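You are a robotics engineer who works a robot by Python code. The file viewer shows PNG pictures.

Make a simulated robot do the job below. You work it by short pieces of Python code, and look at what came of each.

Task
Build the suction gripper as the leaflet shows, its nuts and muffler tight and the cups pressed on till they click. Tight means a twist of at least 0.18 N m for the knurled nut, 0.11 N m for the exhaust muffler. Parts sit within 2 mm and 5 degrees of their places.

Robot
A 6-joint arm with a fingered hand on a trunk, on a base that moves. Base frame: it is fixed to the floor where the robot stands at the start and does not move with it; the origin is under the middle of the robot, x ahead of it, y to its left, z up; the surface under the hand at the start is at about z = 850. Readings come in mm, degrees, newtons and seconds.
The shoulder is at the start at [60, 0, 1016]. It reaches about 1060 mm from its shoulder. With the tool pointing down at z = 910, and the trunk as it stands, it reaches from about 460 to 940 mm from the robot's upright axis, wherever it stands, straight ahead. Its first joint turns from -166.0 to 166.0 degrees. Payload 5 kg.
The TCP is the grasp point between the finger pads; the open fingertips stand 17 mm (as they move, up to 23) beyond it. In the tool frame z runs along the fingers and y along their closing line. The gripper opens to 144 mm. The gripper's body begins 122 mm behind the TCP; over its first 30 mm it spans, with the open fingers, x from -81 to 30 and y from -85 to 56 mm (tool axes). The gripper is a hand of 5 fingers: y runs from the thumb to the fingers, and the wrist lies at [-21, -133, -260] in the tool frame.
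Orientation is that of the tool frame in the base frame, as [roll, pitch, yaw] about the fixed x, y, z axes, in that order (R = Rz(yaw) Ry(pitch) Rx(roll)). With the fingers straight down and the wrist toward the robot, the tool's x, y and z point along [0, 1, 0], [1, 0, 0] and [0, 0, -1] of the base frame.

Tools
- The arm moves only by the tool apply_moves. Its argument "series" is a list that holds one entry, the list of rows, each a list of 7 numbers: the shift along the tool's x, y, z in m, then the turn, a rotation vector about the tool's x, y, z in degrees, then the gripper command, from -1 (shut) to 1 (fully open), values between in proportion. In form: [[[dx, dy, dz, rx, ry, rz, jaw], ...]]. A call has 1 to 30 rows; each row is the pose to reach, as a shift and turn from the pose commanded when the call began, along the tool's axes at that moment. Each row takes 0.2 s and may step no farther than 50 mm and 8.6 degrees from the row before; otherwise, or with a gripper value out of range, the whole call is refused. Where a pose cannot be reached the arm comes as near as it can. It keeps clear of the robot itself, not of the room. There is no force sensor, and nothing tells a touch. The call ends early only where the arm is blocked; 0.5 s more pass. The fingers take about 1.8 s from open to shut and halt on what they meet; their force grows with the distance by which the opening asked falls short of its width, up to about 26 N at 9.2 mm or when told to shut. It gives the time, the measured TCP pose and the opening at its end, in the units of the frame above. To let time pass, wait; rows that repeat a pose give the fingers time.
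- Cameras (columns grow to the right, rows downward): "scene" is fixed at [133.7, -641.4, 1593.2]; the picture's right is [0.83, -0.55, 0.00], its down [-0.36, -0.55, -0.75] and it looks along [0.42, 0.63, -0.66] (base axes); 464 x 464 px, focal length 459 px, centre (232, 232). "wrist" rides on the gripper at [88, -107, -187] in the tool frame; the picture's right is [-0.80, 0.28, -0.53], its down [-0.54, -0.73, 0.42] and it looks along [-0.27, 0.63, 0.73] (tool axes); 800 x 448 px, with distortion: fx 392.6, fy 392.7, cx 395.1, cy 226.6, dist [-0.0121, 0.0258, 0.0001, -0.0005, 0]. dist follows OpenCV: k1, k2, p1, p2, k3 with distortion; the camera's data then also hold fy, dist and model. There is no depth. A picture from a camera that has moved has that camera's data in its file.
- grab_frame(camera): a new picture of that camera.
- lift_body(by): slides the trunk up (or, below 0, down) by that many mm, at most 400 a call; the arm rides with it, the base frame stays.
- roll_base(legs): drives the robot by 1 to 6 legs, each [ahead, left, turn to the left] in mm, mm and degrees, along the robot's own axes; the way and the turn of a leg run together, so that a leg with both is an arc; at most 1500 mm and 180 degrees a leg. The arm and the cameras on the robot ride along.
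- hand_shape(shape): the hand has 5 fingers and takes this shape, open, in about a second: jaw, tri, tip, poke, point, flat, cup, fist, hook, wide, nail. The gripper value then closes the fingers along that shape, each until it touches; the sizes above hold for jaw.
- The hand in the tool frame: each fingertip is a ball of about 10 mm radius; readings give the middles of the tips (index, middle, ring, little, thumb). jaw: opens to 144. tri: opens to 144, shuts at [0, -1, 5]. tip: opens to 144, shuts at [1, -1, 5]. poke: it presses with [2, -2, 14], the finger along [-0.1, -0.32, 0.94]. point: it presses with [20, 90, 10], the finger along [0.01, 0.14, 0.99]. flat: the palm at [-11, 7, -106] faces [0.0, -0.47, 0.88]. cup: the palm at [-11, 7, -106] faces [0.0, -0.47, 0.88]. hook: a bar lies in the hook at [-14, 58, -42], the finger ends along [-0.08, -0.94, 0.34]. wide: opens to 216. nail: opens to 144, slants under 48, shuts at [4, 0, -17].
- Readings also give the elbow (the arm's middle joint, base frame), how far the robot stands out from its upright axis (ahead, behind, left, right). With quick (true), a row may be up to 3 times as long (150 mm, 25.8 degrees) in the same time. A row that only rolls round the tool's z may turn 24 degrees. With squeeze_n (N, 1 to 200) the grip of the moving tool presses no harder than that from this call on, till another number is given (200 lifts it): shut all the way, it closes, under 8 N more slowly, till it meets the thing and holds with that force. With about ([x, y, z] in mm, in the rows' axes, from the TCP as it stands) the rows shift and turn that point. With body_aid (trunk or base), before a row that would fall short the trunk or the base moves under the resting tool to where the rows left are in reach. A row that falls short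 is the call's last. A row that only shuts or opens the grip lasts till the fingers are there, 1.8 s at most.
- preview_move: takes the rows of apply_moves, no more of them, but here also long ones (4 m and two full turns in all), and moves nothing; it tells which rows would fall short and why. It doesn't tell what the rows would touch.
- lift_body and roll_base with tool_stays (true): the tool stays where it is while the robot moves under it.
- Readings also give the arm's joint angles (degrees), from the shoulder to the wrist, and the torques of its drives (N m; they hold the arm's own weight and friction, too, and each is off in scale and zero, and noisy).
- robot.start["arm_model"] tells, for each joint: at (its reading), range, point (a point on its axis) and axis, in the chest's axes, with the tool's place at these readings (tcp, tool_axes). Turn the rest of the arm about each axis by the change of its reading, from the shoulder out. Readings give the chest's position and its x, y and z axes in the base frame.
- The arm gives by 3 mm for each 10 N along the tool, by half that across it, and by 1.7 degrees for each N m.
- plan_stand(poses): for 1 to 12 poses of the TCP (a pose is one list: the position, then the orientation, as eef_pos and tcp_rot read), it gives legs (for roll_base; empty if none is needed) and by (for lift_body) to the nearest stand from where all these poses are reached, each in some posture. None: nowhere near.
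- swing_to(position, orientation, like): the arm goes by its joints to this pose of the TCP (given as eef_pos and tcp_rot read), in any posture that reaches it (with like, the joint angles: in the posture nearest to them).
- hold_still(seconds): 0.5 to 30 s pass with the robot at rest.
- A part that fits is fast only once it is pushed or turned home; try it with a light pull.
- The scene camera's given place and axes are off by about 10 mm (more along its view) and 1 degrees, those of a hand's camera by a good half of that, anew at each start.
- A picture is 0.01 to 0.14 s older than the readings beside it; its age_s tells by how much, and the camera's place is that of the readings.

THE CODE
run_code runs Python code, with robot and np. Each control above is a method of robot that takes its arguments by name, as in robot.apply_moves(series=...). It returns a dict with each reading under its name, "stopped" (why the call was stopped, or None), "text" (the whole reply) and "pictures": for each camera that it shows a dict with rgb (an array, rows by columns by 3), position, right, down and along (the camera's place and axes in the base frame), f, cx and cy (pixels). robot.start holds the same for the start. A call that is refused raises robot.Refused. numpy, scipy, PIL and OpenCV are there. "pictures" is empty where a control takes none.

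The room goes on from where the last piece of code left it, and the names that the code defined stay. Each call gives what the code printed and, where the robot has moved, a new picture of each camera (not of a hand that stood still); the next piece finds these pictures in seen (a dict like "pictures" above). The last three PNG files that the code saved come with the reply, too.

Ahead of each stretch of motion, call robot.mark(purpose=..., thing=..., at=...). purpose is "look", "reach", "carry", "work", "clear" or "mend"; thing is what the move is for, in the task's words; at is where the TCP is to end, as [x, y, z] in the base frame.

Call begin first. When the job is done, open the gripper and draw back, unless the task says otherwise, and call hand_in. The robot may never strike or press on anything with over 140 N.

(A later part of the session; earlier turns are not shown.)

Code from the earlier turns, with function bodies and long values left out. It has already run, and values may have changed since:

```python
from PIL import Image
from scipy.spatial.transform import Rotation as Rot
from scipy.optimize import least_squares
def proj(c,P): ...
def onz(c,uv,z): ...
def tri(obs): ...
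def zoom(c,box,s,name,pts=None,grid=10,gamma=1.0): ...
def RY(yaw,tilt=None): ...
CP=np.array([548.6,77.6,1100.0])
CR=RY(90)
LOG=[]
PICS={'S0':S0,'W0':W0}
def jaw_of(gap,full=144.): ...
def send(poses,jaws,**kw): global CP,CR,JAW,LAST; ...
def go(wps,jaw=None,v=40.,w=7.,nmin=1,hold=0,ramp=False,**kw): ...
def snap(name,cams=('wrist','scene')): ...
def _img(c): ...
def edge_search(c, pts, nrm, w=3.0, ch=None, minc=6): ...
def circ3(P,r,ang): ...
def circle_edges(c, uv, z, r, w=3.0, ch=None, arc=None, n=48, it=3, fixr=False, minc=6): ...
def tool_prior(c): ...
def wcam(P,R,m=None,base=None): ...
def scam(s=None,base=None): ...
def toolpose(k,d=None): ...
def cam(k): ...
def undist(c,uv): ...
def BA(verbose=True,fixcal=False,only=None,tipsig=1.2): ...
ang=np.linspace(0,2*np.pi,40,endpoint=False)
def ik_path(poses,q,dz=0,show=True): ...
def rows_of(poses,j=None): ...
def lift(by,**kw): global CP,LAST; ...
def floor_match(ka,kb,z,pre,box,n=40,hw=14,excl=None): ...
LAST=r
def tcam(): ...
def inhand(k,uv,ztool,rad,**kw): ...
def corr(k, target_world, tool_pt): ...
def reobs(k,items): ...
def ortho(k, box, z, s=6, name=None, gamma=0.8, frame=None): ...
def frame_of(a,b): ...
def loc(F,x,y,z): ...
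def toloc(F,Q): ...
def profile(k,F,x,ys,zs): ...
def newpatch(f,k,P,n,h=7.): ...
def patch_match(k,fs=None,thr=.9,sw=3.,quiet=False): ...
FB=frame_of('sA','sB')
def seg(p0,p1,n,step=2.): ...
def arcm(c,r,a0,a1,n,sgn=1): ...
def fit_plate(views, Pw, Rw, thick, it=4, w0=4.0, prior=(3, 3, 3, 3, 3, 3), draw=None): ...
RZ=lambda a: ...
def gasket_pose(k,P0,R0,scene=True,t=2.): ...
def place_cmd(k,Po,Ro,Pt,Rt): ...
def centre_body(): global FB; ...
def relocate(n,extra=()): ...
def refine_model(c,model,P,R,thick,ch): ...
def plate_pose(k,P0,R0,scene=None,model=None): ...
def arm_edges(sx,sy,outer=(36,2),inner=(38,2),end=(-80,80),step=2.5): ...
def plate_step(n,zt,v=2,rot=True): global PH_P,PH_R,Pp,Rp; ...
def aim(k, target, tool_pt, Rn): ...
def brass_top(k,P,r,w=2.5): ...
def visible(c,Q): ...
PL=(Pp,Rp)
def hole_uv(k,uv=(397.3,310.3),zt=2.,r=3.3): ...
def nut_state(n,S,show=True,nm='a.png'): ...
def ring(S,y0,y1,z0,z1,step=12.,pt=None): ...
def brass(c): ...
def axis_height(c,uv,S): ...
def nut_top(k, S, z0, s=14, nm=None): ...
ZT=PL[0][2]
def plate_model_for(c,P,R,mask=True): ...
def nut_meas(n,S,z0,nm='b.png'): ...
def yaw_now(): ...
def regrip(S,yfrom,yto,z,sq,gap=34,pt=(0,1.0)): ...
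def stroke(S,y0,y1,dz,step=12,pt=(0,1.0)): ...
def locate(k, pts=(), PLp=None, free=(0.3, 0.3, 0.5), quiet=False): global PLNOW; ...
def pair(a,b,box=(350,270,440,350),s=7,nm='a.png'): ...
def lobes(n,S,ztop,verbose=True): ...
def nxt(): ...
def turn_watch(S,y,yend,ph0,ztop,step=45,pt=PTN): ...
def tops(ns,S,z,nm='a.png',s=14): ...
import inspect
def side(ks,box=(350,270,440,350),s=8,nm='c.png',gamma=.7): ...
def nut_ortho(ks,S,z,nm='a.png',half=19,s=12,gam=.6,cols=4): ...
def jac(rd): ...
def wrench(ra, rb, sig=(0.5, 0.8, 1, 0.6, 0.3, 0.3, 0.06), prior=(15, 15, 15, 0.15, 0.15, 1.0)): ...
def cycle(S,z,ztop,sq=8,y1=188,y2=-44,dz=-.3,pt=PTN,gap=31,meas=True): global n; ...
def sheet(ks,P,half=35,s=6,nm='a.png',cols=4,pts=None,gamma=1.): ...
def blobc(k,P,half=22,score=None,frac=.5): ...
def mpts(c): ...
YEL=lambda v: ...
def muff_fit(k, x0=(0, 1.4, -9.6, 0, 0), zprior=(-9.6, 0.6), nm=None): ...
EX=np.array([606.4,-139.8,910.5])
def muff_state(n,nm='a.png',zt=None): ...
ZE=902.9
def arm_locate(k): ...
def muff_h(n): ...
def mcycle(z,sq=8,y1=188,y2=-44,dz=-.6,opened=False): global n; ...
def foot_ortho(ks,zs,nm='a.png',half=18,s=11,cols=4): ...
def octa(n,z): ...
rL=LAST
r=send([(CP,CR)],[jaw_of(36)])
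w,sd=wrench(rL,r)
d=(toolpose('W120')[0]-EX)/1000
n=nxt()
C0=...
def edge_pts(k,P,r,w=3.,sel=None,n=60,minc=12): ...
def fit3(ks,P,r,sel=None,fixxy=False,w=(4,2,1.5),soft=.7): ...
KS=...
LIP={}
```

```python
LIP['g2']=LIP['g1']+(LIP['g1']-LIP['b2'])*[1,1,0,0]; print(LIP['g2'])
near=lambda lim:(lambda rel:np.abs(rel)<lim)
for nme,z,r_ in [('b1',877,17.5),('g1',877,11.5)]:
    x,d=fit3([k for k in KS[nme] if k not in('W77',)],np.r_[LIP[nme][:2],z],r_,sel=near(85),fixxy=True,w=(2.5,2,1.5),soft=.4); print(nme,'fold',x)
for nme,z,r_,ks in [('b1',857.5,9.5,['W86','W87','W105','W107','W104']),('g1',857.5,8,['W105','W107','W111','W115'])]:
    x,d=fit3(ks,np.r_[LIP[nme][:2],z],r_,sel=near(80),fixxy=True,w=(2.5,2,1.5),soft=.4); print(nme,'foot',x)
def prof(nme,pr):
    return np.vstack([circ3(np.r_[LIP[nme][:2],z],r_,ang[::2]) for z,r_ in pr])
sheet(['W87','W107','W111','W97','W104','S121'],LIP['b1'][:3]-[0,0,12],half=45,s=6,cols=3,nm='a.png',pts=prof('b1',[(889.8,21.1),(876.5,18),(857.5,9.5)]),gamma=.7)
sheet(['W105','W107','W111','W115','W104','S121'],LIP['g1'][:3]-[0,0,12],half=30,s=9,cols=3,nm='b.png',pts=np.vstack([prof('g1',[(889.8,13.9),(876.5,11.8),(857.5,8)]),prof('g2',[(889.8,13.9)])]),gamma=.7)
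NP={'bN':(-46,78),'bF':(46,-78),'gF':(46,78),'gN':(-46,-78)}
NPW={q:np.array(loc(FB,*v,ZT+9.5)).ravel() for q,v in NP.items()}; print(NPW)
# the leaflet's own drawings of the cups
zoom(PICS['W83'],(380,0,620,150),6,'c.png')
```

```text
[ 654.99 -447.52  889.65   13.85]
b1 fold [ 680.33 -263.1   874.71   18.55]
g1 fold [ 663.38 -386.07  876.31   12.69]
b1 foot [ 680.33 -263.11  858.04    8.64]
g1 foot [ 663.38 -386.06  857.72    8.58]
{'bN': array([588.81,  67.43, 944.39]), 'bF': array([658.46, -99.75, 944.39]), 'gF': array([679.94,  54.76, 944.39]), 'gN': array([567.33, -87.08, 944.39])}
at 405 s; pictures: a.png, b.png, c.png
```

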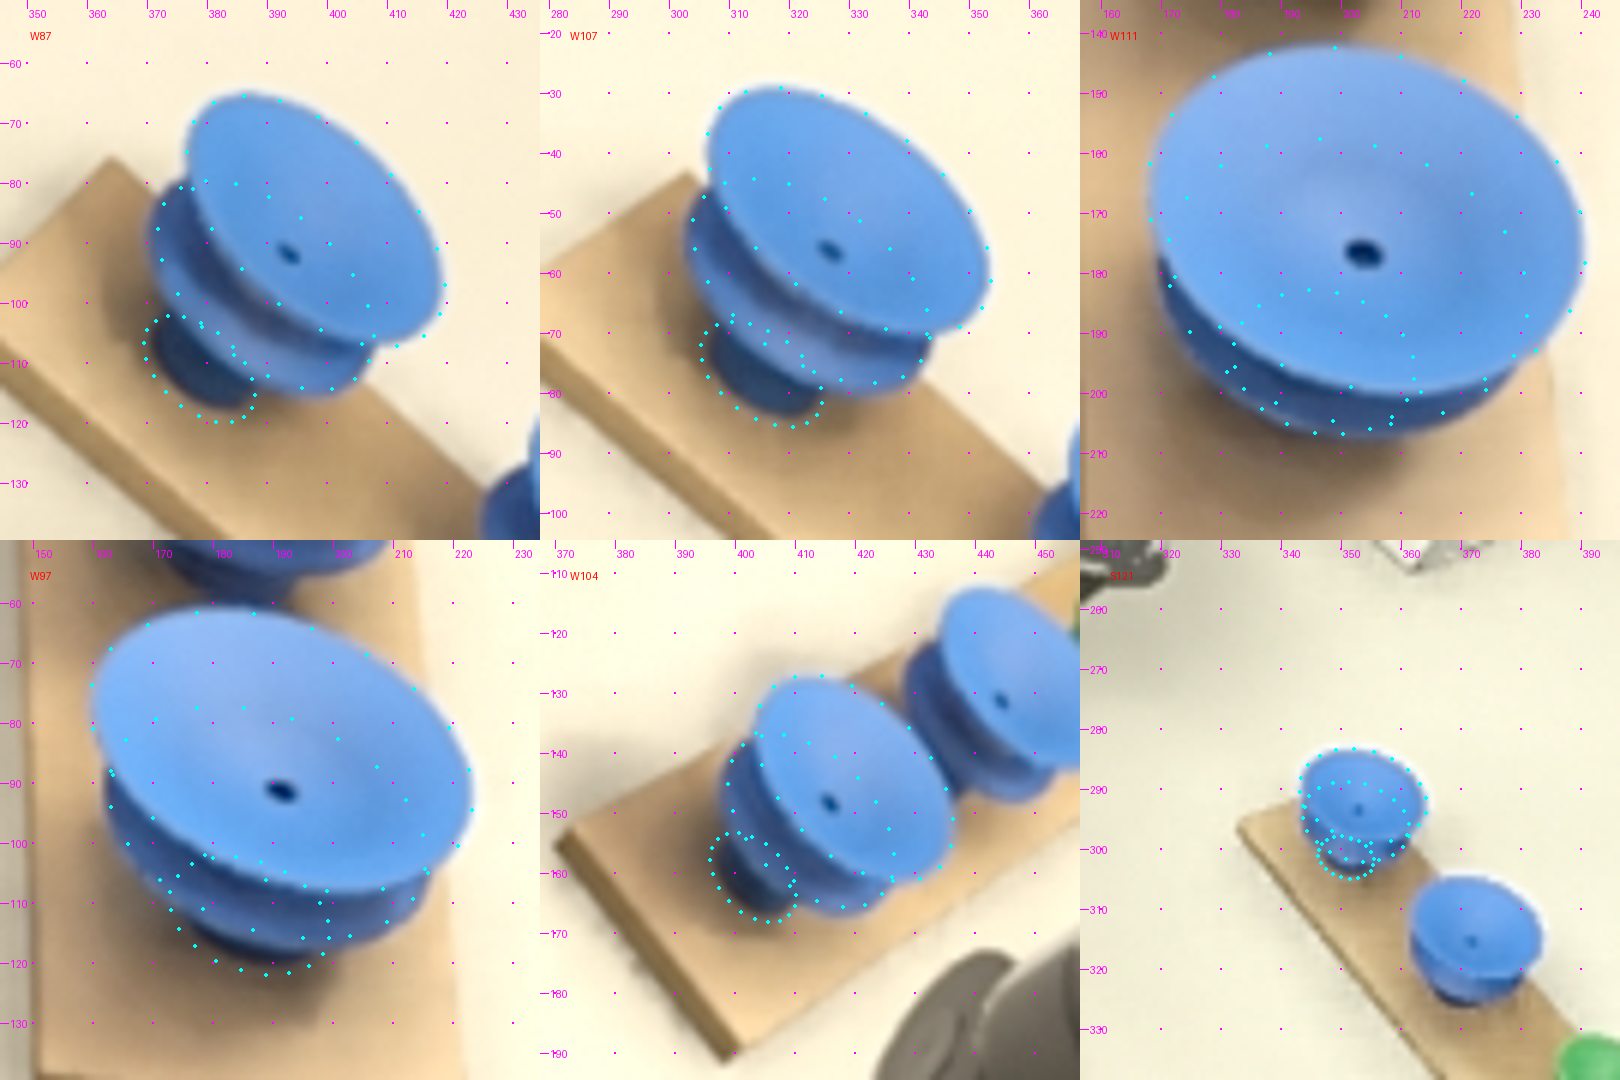

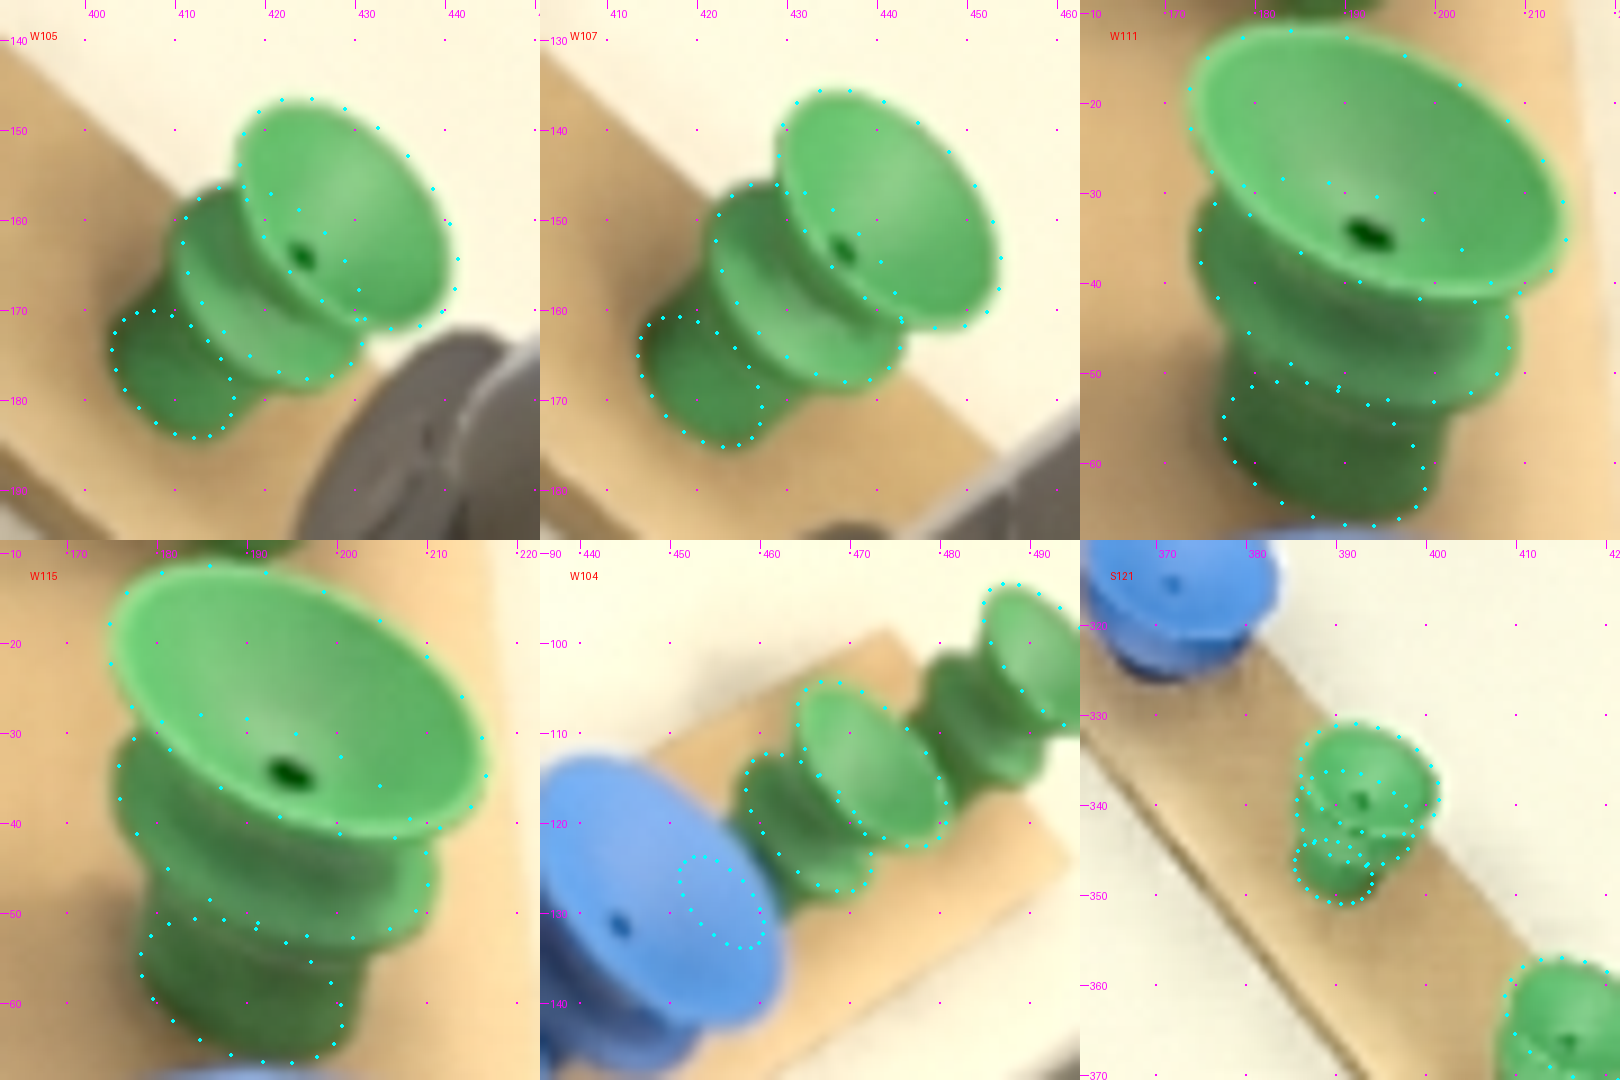

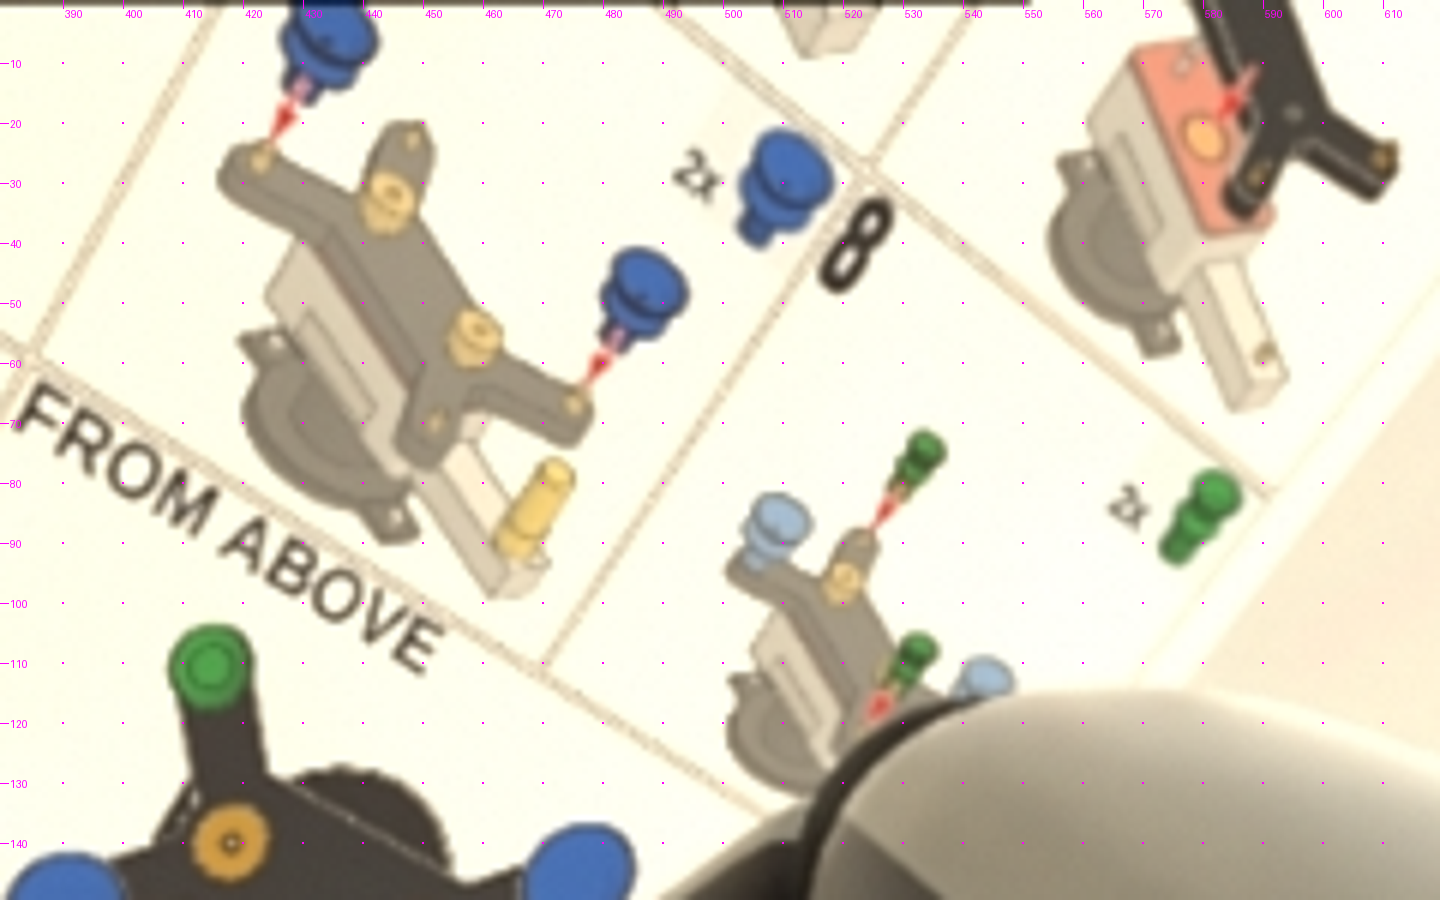

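```python
rec=['W99','W100','W101','W102','W103','W104','W118','W119','W120','W121','W110','W111','W113','W108','W109']
ys=[]
for k in ['W99','W100','W101','W102','W118','W119','W120','W121']:
    locate(k,free=(.3,.3,.5)); ys.append(np.degrees(np.arctan2(PLNOW[1][1,0],PLNOW[1][0,0]))); 
print(ys,PL[0],np.degrees(np.arctan2(PL[1][1,0],PL[1][0,0])))
def vis(k,P,m=14):
    c=cam(k); u=proj(c,P)[0]
    if not(m<u[0]<800-m and m<u[1]<448-m): return False
    px=PICS[k]['rgb'][int(u[1])-1:int(u[1])+2,int(u[0])-1:int(u[0])+2].reshape(-1,3).mean(0); return px[0]>1.5*px[2] or px[0]>240
for q,P in NPW.items():
    ks=[k for k in rec if vis(k,P)]; print(q,ks)
ims=[]
for q,P in NPW.items():
    ks=[k for k in rec if vis(k,P)]; ks=[ks[i] for i in np.linspace(0,len(ks)-1,5).astype(int)]; r_=5.5 if q[0]=='b' else 3.5
    sheet(ks,P-[0,0,4],half=20,s=8,cols=5,nm='t.png',gamma=.7,pts=np.vstack([circ3(P,r_-1,ang[::3]),circ3(P-[0,0,9.5],r_,ang[::3])])); ims.append(Image.open('t.png').copy())
im=Image.new('RGB',(1600,1280))
for i,a in enumerate(ims): im.paste(a,(0,320*i))
im.save('a.png')
```

```text
W99 located [-0.42  0.31  0.73 -0.01 -0.02  0.01 -0.3   0.09 -0.07 -0.12] n 77 rms 0.14
W100 located [ 0.32  0.06  1.45 -0.03 -0.04 -0.   -0.3  -0.07 -0.02 -0.05] n 89 rms 0.22
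W101 located [ 0.05  0.22  0.27  0.01 -0.01  0.   -0.25 -0.01 -0.05 -0.2 ] n 65 rms 0.14
W102 located [ 0.12  0.19  0.12 -0.01 -0.01  0.01 -0.2  -0.03 -0.05 -0.33] n 53 rms 0.12
W118 located [-0.11  0.99  0.24  0.01 -0.07  0.01 -0.26  0.03 -0.14  0.01] n 88 rms 0.13
W119 located [ 0.09  0.4   0.   -0.   -0.03 -0.   -0.28 -0.02 -0.09  0.06] n 104 rms 0.18
W120 located [ 0.13  1.    0.05 -0.05 -0.02 -0.   -0.24 -0.03 -0.14 -0.03] n 102 rms 0.13
W121 located [ 0.75  0.91  0.52 -0.04 -0.01 -0.02 -0.24 -0.13 -0.14  0.03] n 98 rms 0.12
[np.float64(-7.820017575958636), np.float64(-7.748626352547284), np.float64(-7.894963344426859), np.float64(-8.034361173236755), np.float64(-7.690353835810169), np.float64(-7.637940069352046), np.float64(-7.730668993485358), np.float64(-7.673560676037543)] [623.42 -15.77 934.89] -7.699629695003438
bN ['W99', 'W100', 'W119', 'W108', 'W109']
bF ['W103', 'W104', 'W119', 'W120', 'W121', 'W110', 'W111', 'W113']
gF ['W99', 'W100', 'W101', 'W102', 'W103', 'W104', 'W118', 'W120', 'W121']
gN ['W99', 'W100', 'W118', 'W119', 'W120', 'W121', 'W108', 'W109']
at 405 s; pictures: t.png, a.png
```

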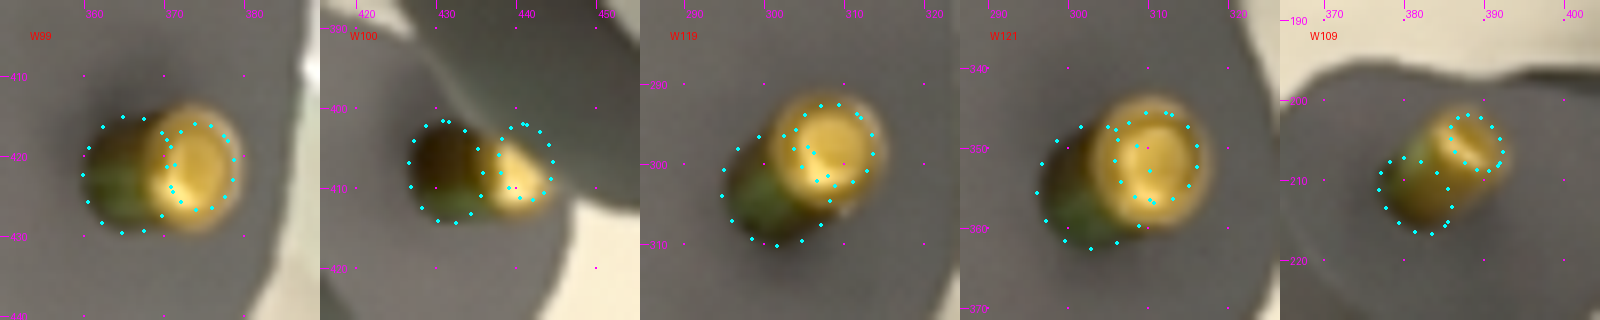

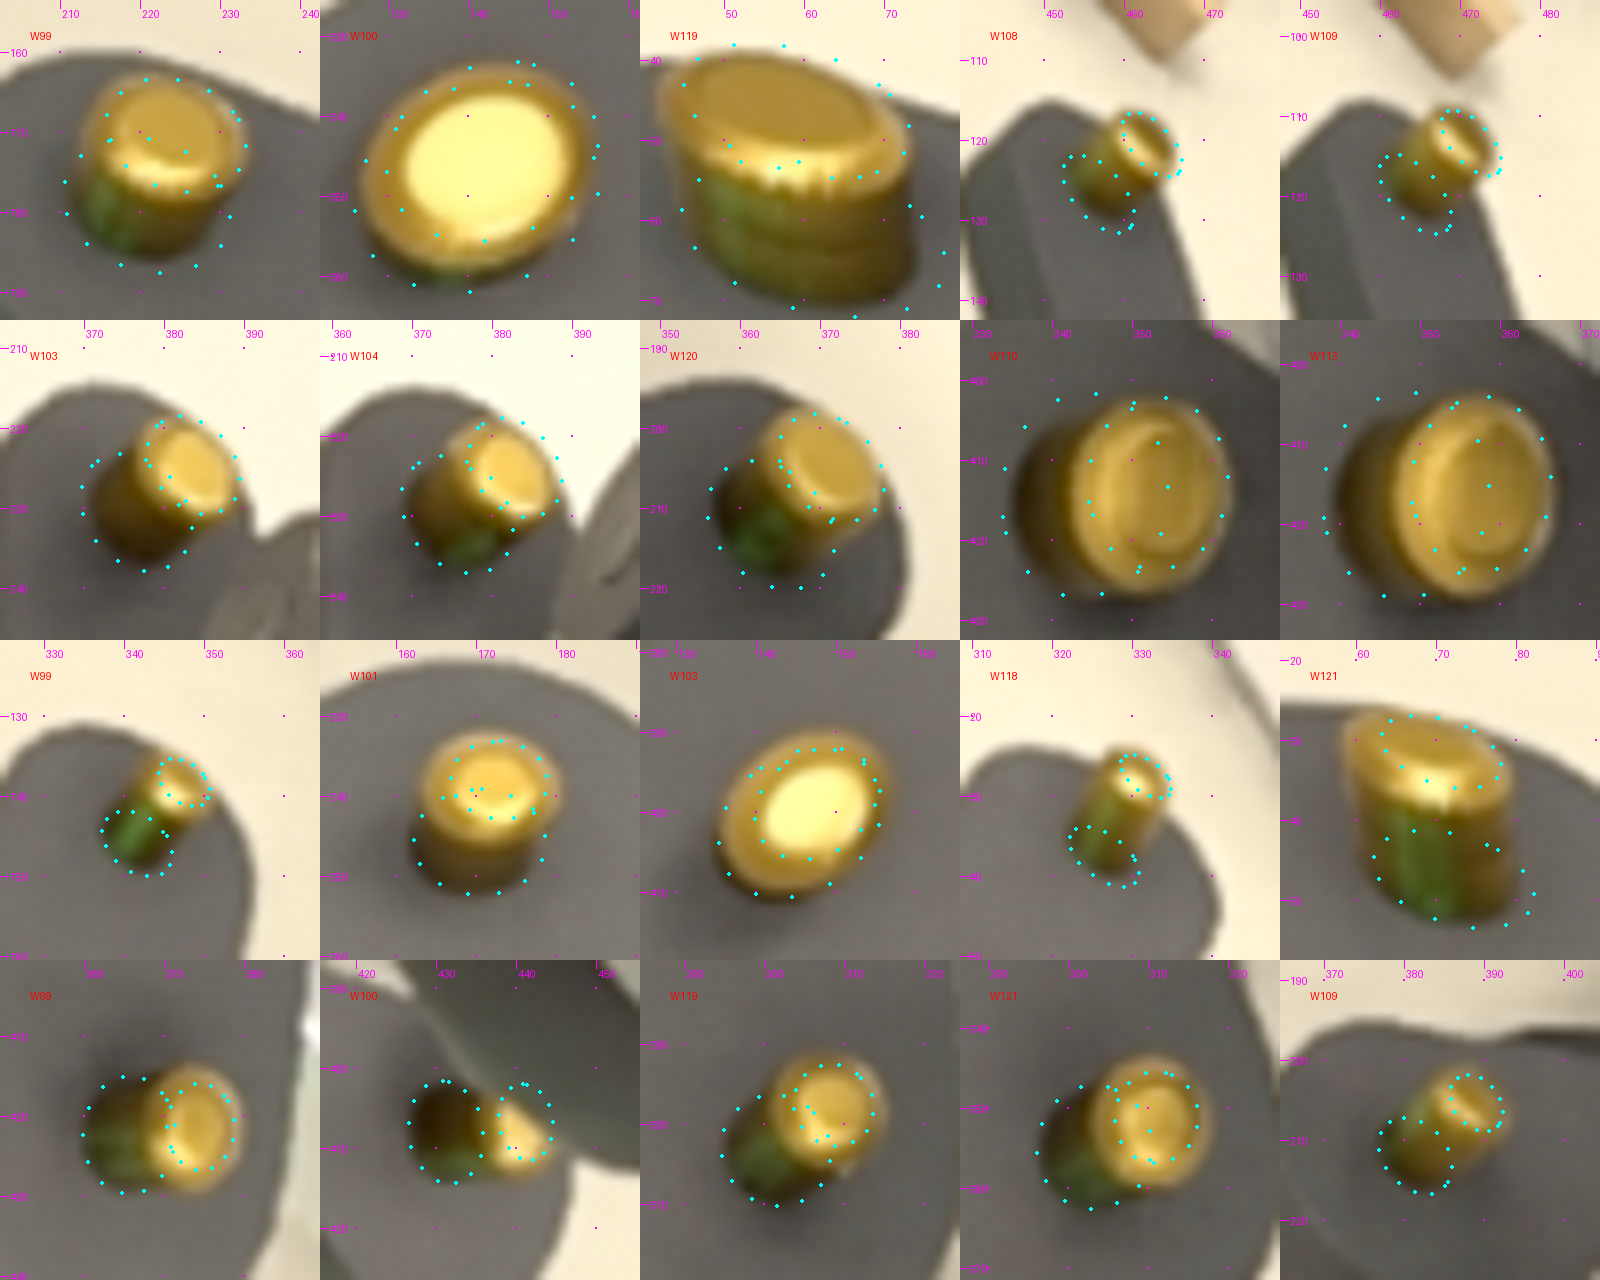

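```python
O={'bN':[('W99',(223.0,169.6)),('W100',(42.0,345.8)),('W119',(57.0,45.0)),('W108',(461.7,120.3)),('W109',(470.2,112.6))],
'bF':[('W103',(384,224.6)),('W104',(382.7,223.7)),('W120',(370.6,203.8)),('W110',(354.5,413.7)),('W113',(358.2,416.4))],
'gF':[('W99',(346.6,137.5)),('W101',(172,238)),('W103',(147.7,399.3)),('W118',(330.5,26.5)),('W121',(68.3,30.4))],
'gN':[('W99',(374.2,421.2)),('W119',(308.4,297.6)),('W121',(310.8,351.2)),('W109',(388.4,205))]}
for q in O:
    P,res=tri([(cam(k),uv) for k,uv in O[q]]); Pm=PL[0]+RZ(-7.75)@np.r_[NP[q],9.5]; print(q,P,Pm,np.abs(res).max()); NPW[q]=np.r_[(P[:2]+Pm[:2])/2,ZT+9.6]
RX=lambda a:Rot.from_euler('x',a,degrees=True).as_matrix()
RC=RY(84)@RX(-1.8); print(RC)
robot.mark(purpose="reach",thing="first blue cup",at=[680.0,-263.0,887.0])
r=go([(CP+[0,0,42],RY(77)),((640,-195,970),RY(81)),((679,-256,935),RC),((681,-261,917),RC)],jaw=jaw_of(54),v=30,ramp=True); print(r['fingertips'])
n=nxt(); snap(n); k='W'+n; c=cam(k); L=LIP['b1']; u=proj(c,L[:3])[0]
zoom(c,(u[0]-60,u[1]-60,u[0]+60,u[1]+60),8,'a.png',pts=proj(c,circ3(L[:3],L[3],ang)),gamma=.8)
```

```text
bN [592.91  85.52 931.28] [588.36  67.73 944.39] 51.2
bF [658.57 -99.14 945.  ] [658.48 -99.26 944.39] 0.6
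gF [679.56  55.33 944.7 ] [679.52  55.32 944.39] 1.4
gN [567.17 -86.96 944.27] [567.32 -86.85 944.39] 0.5
[[ 0.1   0.99  0.03]
 [ 0.99 -0.1  -0.  ]
 [ 0.    0.03 -1.  ]]
t 407.6 stop None pos [ 680.7 -262.9  918.2] err [-0.3 -1.9  1.2] roterr [-0.08  0.21 -0.3 ] gap 52.7
[[13.3, 37.1, 5.9], [-11.8, 37.1, 5.3], [-35.6, -9.5, -77.6], [-51.7, -12.0, -87.9], [0.1, -37.1, 3.6]]
at 408 s; pictures: scene, wrist, a.png
```

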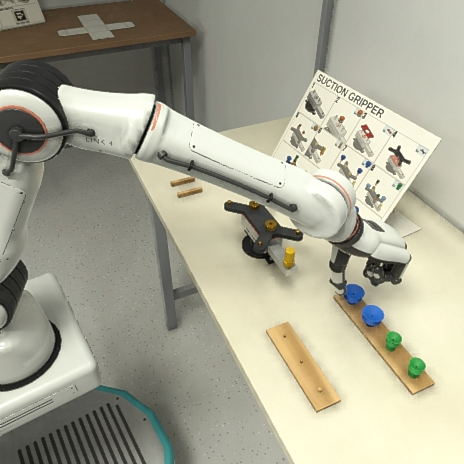

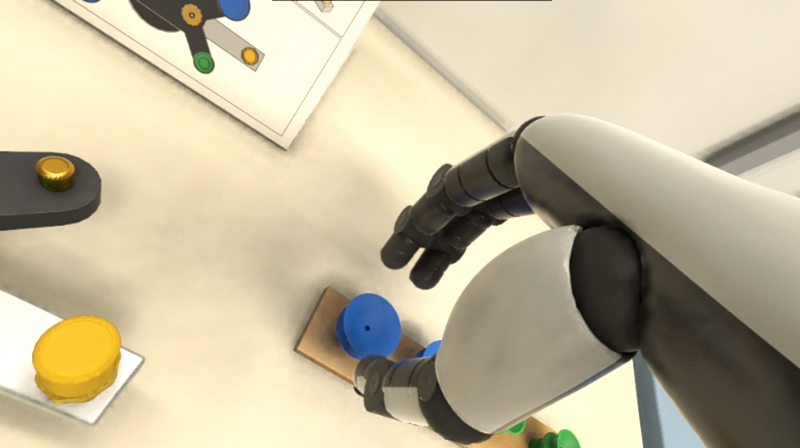

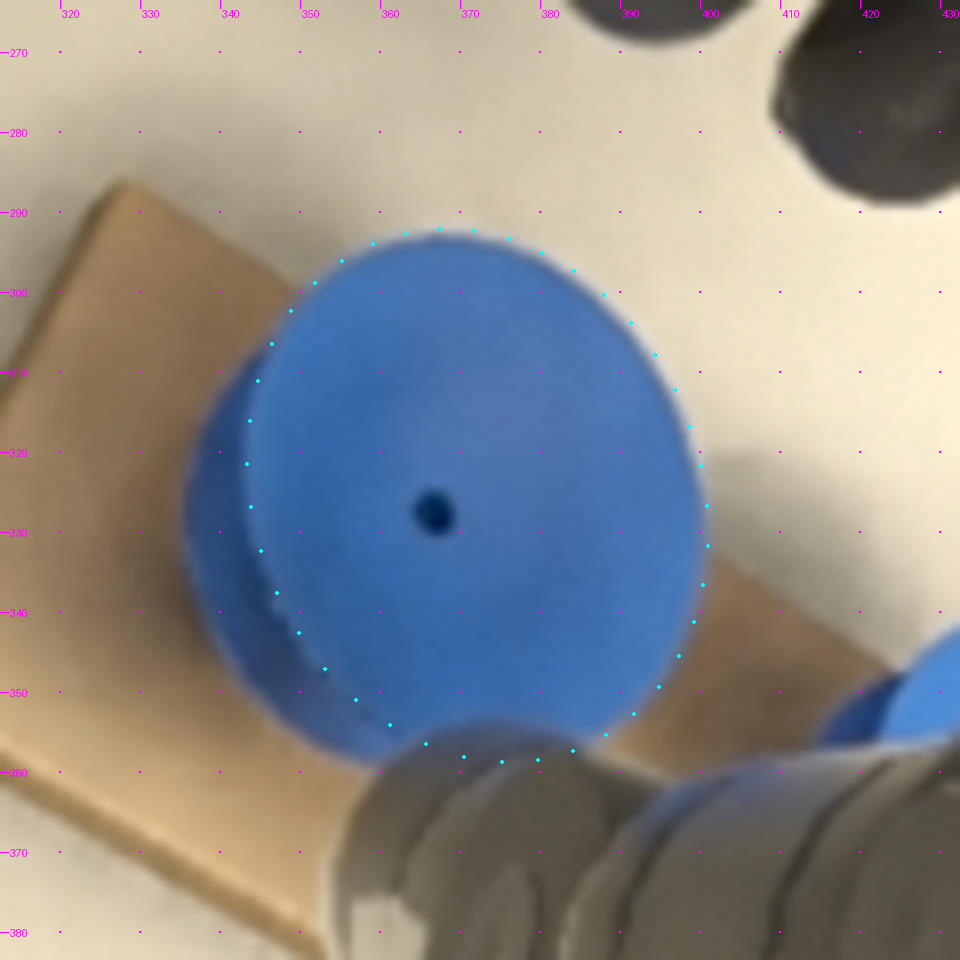

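```python
P,res=tri([(cam(k_),uv) for k_,uv in [('W99',(223.0,169.6)),('W100',(142.0,345.8)),('W119',(57.0,45.0)),('W108',(461.7,120.3)),('W109',(470.2,112.6))]]); print(P,np.abs(res).max())
NPW['bN']=np.array([588.4,67.75,ZT+9.6])
def cup_pick(nme,k,pt=(-.3,.8,5.),sq=10,up=20):
    global n,r
    c=cam(k); L=LIP[nme]; e,Pc,rr,sd=circle_edges(c,proj(c,L[:3])[0],L[2],L[3]-.15,w=3,arc=[(170,40)],fixr=True); print('lip at',Pc,sd)
    cmd=aim(k,np.r_[Pc[:2],882.2],pt,RC); cmd[2]=885.7; print('cmd',cmd)
    r=go([(cmd+[0,0,18],RC),(cmd,RC)],v=10,nmin=3)
    n=nxt(); snap(n,('wrist',)); n0=n
    r=send([(CP,CR)]*2,[-1]*2,squeeze_n=sq); print(r['fingertips'])
    n=nxt(); snap(n,('wrist',)); n1=n
    return n0,n1
n0,n1=cup_pick('b1',k)
robot.mark(purpose="carry",thing="first blue cup",at=[588.0,67.7,965.0])
if r['finger_gap']>15:
    r=go([(CP+[0,0,20],CR)],v=6,nmin=3); print(r['fingertips'])
n=nxt(); snap(n); k='W'+n
side([n0,n1,n],box=(345,260,445,360),s=6,gamma=.8)
```

```text
[588.06  67.96 943.94] 1.8
lip at [ 679.89 -262.88  889.81] 0.09789213870960005
cmd [ 679.57 -260.12  885.7 ]
t 408.8 stop None pos [ 678.9 -260.9  888.1] err [-0.67 -0.78  2.4 ] roterr [-0.08  0.21 -0.3 ] gap 52.7
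t 410.3 stop None pos [ 678.8 -261.   888.6] err [-0.77 -0.88  2.9 ] roterr [-0.08  0.21 -0.3 ] gap 28.3
[[11.5, 24.1, 6.5], [-12.0, 24.5, 5.5], [-35.0, -10.2, -81.9], [-50.9, -12.0, -90.8], [-0.3, -25.0, 3.8]]
t 411.5 stop None pos [ 679.1 -262.4  907.4] err [-0.47 -2.28  1.7 ] roterr [-0.18  0.22 -0.3 ] gap 28.9
[[11.7, 23.6, 5.3], [-12.2, 23.8, 6.1], [-34.5, -7.6, -92.7], [-52.5, -7.9, -100.1], [-0.4, -26.7, 4.4]]
at 411 s; pictures: scene, wrist, c.png
```

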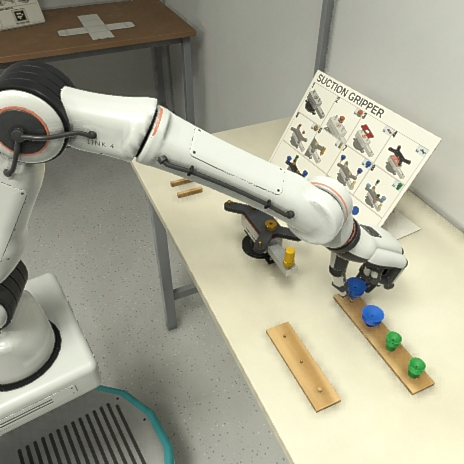

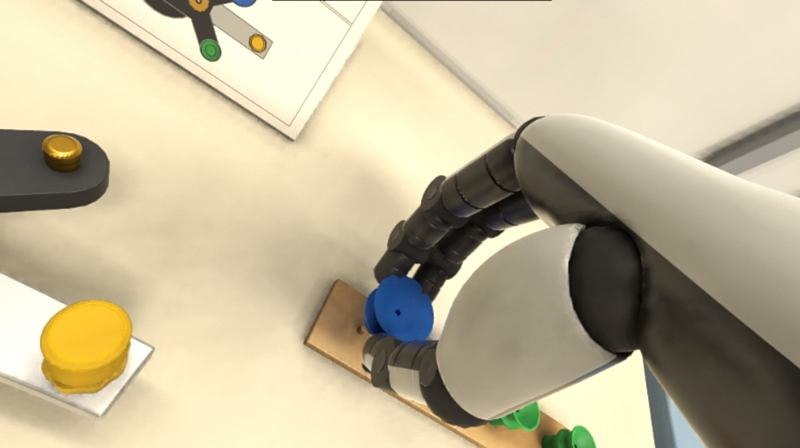

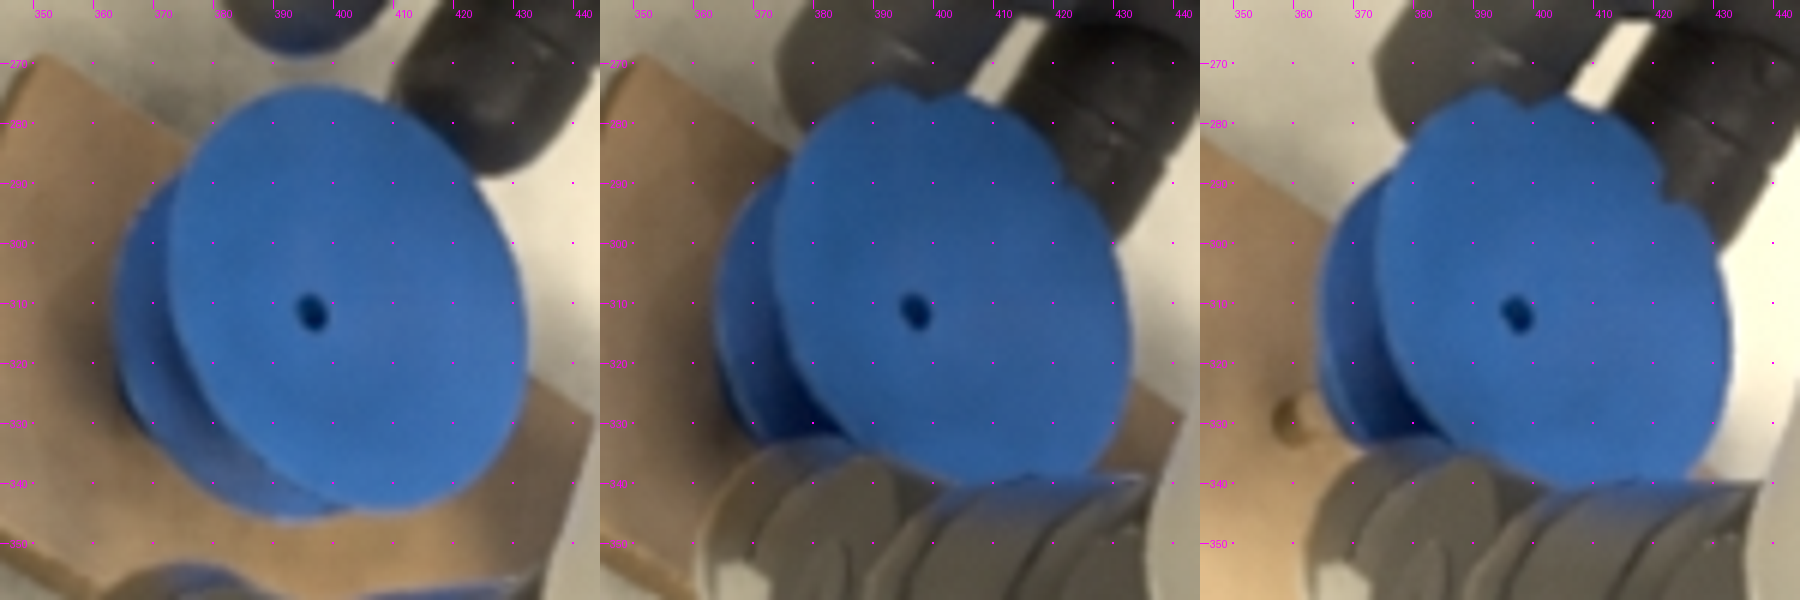

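```python
GEO={'b':dict(rl=21.0,rf=18.5,hf=15.0,hh=7.0),'g':dict(rl=13.8,rf=12.6,hf=13.5,hh=7.0)}
def hole_px(k,u,rad=6):
    im=_img(PICS[k]).mean(2); x0,y0=int(round(u[0])),int(round(u[1]))
    for it in range(2):
        s=im[y0-rad:y0+rad+1,x0-rad:x0+rad+1]; bg=np.median(s); w=np.clip((bg-s)/(bg-s.min())-.35,0,1); yy,xx=np.mgrid[y0-rad:y0+rad+1,x0-rad:x0+rad+1]; p=np.array([(w*xx).sum(),(w*yy).sum()])/w.sum(); x0,y0=int(round(p[0])),int(round(p[1]))
    return p
def cup_fit(k,col,c=None,T0=None,a0=None,sz=.6,st=.08,calib=False,nm=None,lip_arcs=((-75,55),(150,215)),verbose=True):
    # pose of a cup: centre of the lip T and axis a (from the lip toward the stem), in the frame of camera c (default: tool frame)
    G=GEO[col]; c=wcam(np.zeros(3),np.eye(3),base=PICS[k]) if c is None else c; c=dict(c); c['fl']=_img(PICS[k])
    a0=np.array(a0,float); e1=np.cross(a0,[0,1,0]); e1/=np.linalg.norm(e1); e2=np.cross(a0,e1)
    def parts(x):
        T=x[:3]; a=a0+x[3]*e1+x[4]*e2; a/=np.linalg.norm(a); v=c['position']-T; v-=a*(v@a); v/=np.linalg.norm(v); w=np.cross(a,v)
        g=dict(G); 
        if calib: g.update(hh=x[5],hf=x[6],rf=x[7],rl=x[8])
        tl=np.radians(np.concatenate([np.arange(p,q,5) for p,q in lip_arcs])); tf=np.radians(np.arange(-50,26,5))
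        D=lambda t:np.cos(t)[:,None]*v+np.sin(t)[:,None]*w*SG
        return np.vstack([T+g['rl']*D(tl),T+g['hf']*a+g['rf']*D(tf)]),np.vstack([D(tl),D(tf)]),T+g['hh']*a,a
    x=np.r_[T0,0,0,G['hh'],G['hf'],G['rf'],G['rl']]; xp=x.copy()
    v=c['position']-x[:3]; v-=a0*(v@a0); SG=1. if (proj(c,x[:3]+np.cross(a0,v)*.05)-proj(c,x[:3]))[0,1]>0 else -1.
    for it in range(3):
        P,N,H,a=parts(x); u=proj(c,P); nn=proj(c,P+.2*N)-u; nn/=np.linalg.norm(nn,axis=1)[:,None]
        E=edge_search(c,u,nn,3 if it==0 else 1.5,None,5); ok=~np.isnan(E[:,0]); hp=hole_px(k,proj(c,H)[0])
        def f(x):
            P,_,H,_=parts(x); return np.r_[((proj(c,P)-E)*nn).sum(1)[ok]/.25,np.tile((proj(c,H)[0]-hp)/.2,3),(x[2]-xp[2])/sz,x[3:5]/st,(x[5:]-xp[5:])/(2. if calib else .01)]
        o=least_squares(f,x,loss='cauchy'); x=o.x
    P,N,H,a=parts(x)
    if calib: G.update(hh=x[5],hf=x[6],rf=x[7],rl=x[8]); print(G)
    if nm: uu=proj(c,x[:3])[0]; zoom(PICS[k],(uu[0]-55,uu[1]-45,uu[0]+45,uu[1]+55),8,nm,pts=proj(c,np.vstack([P,H])),gamma=.8)
    if verbose: print(k,'lip',x[:3],'axis dev deg',np.degrees(a-a0),'foot',x[:3]+32*a,'n',ok.sum(),'rms',round(np.median(np.abs(o.fun[:ok.sum()]))*.37,2))
    return x[:3],a
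def cup_ref(k,nme,**kw):
    P,R=toolpose(k); return cup_fit(k,nme[0],T0=R.T@(LIP[nme][:3]-P),a0=R.T@[0,0,-1.],**kw)
T,a=cup_ref('W'+n0,'b1',calib=True,st=.001,sz=.1,nm='a.png'); print(a)
T1,a1=cup_fit('W'+n1,'b',T0=T,a0=a); T2,a2=cup_fit('W'+n,'b',T0=T,a0=a,nm='b.png'); print(RC@a2)
```

```text
{'rl': np.float64(21.15023740552642), 'rf': np.float64(18.776459303859387), 'hf': np.float64(14.652201832621662), 'hh': np.float64(7.580198935401752)}
W123 lip [-1.17  2.21 -2.26] axis dev deg [-0.01  0.    0.  ] foot [-1.13  1.35 29.73] n 52 rms 0.19
[ 0.   -0.03  1.  ]
W124 lip [-0.83  1.82 -3.7 ] axis dev deg [ 0.39 -1.18 -0.05] foot [-0.57  0.31 28.27] n 46 rms 0.21
W125 lip [-1.79  2.43 -2.32] axis dev deg [ 0.14 -0.69 -0.02] foot [-1.67  1.19 29.65] n 39 rms 0.35
[-0.01  0.   -1.  ]
at 411 s; pictures: a.png, b.png
```

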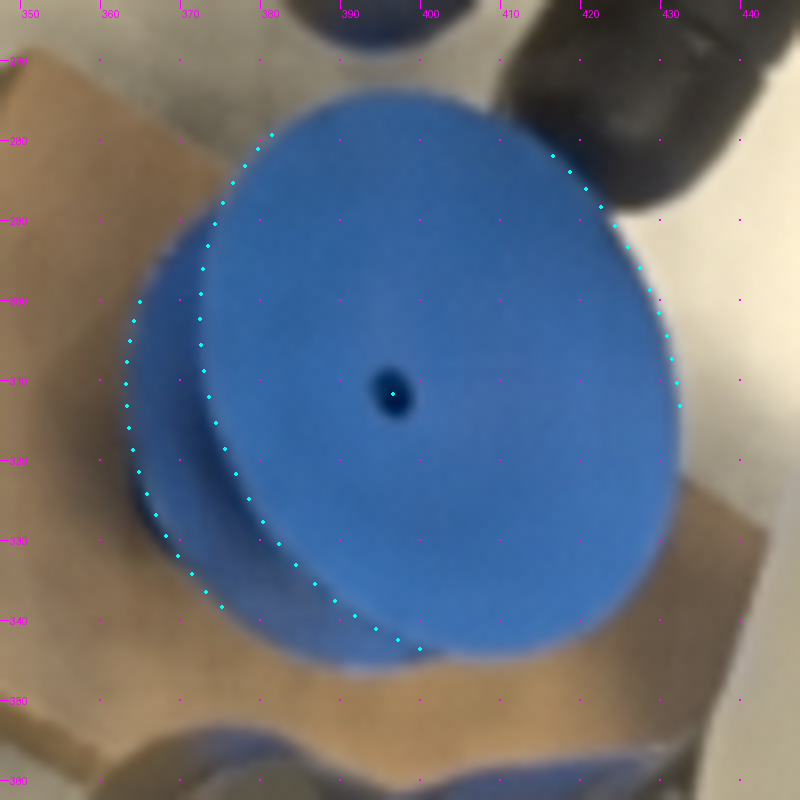

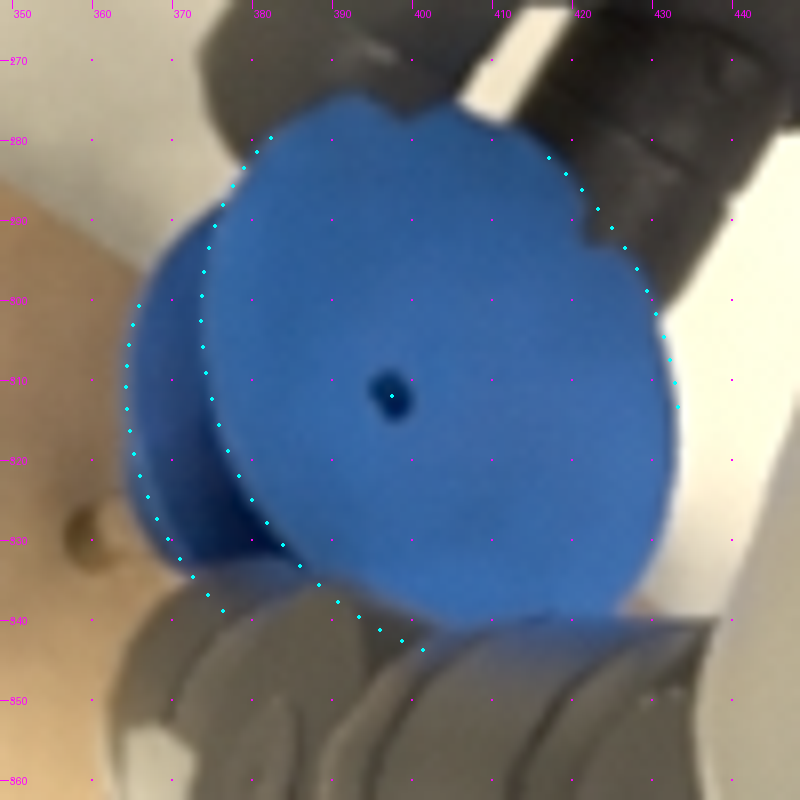

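```python
src=inspect.getsource(cup_fit).replace("((-75,55),(150,215))","((-75,20),(128,178))").replace("np.arange(-50,26,5)","np.arange(-65,8,5)"); exec(src)
T,a=cup_ref('W'+n0,'b1',calib=True,st=.001,sz=.3); T1,a1=cup_fit('W'+n1,'b',T0=T,a0=a); T2,a2=cup_fit('W'+n,'b',T0=T+[0,0,-.6],a0=a,sz=.4)
FOOT=T2+32*a2; print(FOOT)
N=NPW['bN']; tgt=N+[0,0,9]-RC@FOOT+[1.6,1.7,-1.5]; print(tgt)
r=go([((672,-235,960),RC),((650,-160,1003),RC),(tgt+[4,-16,22],RC),(tgt,RC)],v=34); print(r['fingertips'],r['joint torques'])
def cup_state(n,q,T0,a0,nm='a.png',sz=.4):
    k='W'+n; locate(k); T,a=cup_fit(k,q[0],T0=T0,a0=a0,sz=sz); P,R=toolpose(k); F=P+R@(T+32*a); N=NPW[q]
    print(n,'foot-nipple top',F-N,'foot over plate',round(F[2]-ZT,2),'tilt',np.degrees(R@a)[:2],'pose-cmd',P-PICS[k]['cmd'][0])
    c=cam(k); zoom(c,(330,260,450,380),7,nm,gamma=.7,pts=proj(c,np.vstack([circ3(N,3.7 if q[0]=='b' else 2.3,ang[::2]),circ3(N-[0,0,9.6],5 if q[0]=='b' else 3.5,ang[::2])])))
    return T,a,F-N
n=nxt(); snap(n); T3,a3,d=cup_state(n,'bN',T2,a2)
```

```text
{'rl': np.float64(21.15480504170439), 'rf': np.float64(18.818597954227368), 'hf': np.float64(14.519774908253988), 'hh': np.float64(7.503681073143664)}
W123 lip [-1.18  2.12 -2.26] axis dev deg [-0.    0.01  0.  ] foot [-1.14  1.27 29.73] n 43 rms 0.18
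W124 lip [-0.82  1.71 -3.76] axis dev deg [ 0.64 -0.91 -0.04] foot [-0.42  0.35 28.21] n 44 rms 0.13
W125 lip [-1.65  2.25 -2.58] axis dev deg [ 0.1  -1.13 -0.04] foot [-1.54  0.76 29.39] n 38 rms 0.17
[-1.54  0.76 29.39]
[588.49  71.16 981.34]
t 415.4 stop None pos [586.   68.9 984. ] err [-2.49 -2.26  2.66] roterr [-0.1   0.01 -0.3 ] gap 28.9
[[11.7, 23.6, 5.3], [-12.2, 23.8, 6.1], [-34.5, -7.6, -92.7], [-52.5, -7.9, -100.1], [0.1, -25.5, 4.1]] [0.07, -16.7, -0.51, -15.77, -0.6, -2.07, 0.0]
W126 located [-0.3   0.36 -0.26  0.01  0.   -0.   -0.27  0.07 -0.08 -0.13] n 8 rms 0.08
W126 lip [-1.33  1.68 -3.48] axis dev deg [ 0.47 -0.39 -0.02] foot [-0.96 -0.02 28.47] n 38 rms 0.24
126 foot-nipple top [-0.8  -0.19 10.01] foot over plate 19.61 tilt [-1.22  0.71] pose-cmd [-1.63 -2.51  1.62]
at 415 s; pictures: scene, wrist, a.png
```

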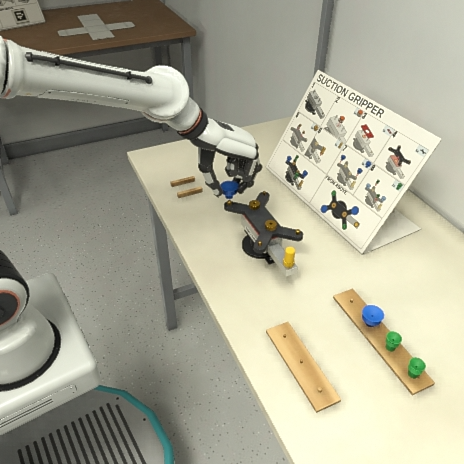

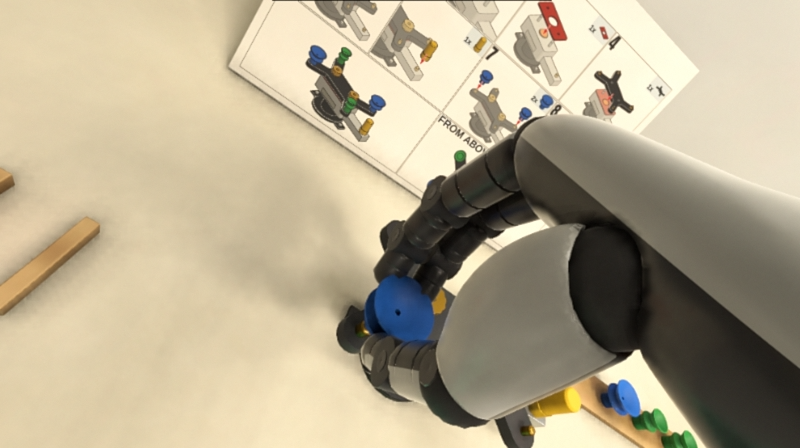

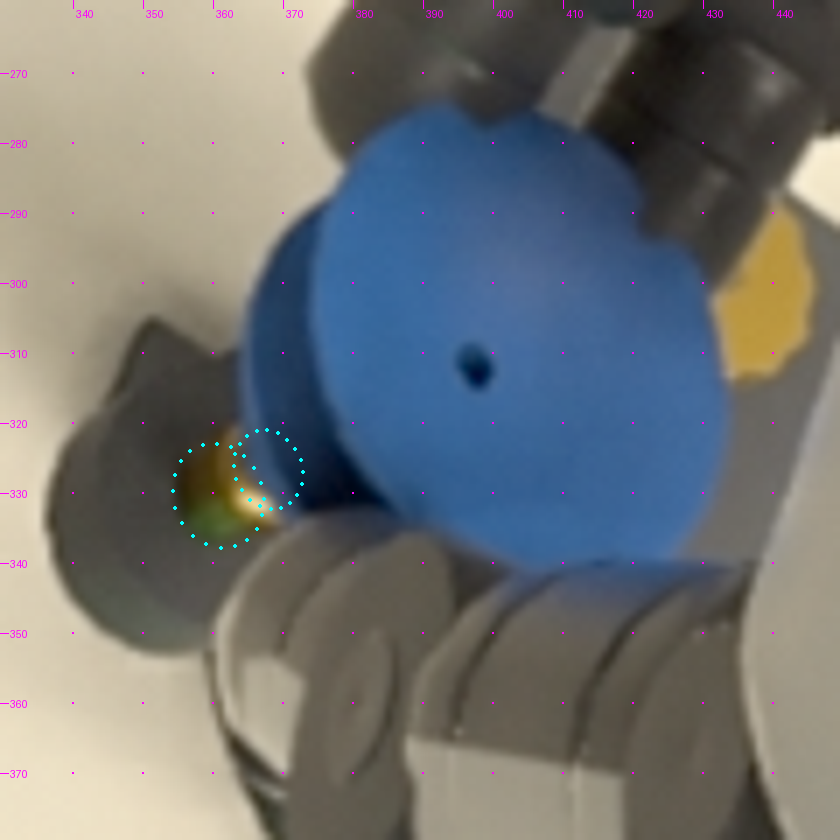

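```python
r_free=r
r=go([(CP+[.4,.4,-6],CR),(CP+[.4,.4,-15.5],CR)],v=4); print(r['fingertips'],r['joint torques']); print(wrench(r,r_free)[0])
n=nxt(); snap(n); T4,a4,d=cup_state(n,'bN',T3,a3,sz=.7)
```

```text
t 416.7 stop None pos [587.5  70.2 969.3] err [-1.39 -1.36  3.46] roterr [-0.1   0.01 -0.3 ] gap 28.9
[[11.7, 23.6, 5.3], [-12.2, 23.8, 6.1], [-34.5, -7.6, -92.7], [-52.5, -7.9, -100.1], [-0.1, -26.0, 4.3]] [-0.25, -15.3, 0.18, -14.17, -0.48, -1.79, 0.11]
[ 0.16  0.78 -2.96 -0.   -0.01 -0.13]
W127 located [ 0.06 -0.06  0.05 -0.   -0.    0.   -0.26 -0.02  0.02  0.04] n 5 rms 0.05
W127 lip [-1.06  1.03 -4.56] axis dev deg [-1.1  -0.14 -0.01] foot [-1.3  -0.75 27.39] n 39 rms 0.26
127 foot-nipple top [-0.82 -0.05 -3.18] foot over plate 6.42 tilt [-1.51 -0.4 ] pose-cmd [-1.24 -2.5   2.87]
at 417 s; pictures: scene, wrist, a.png
```

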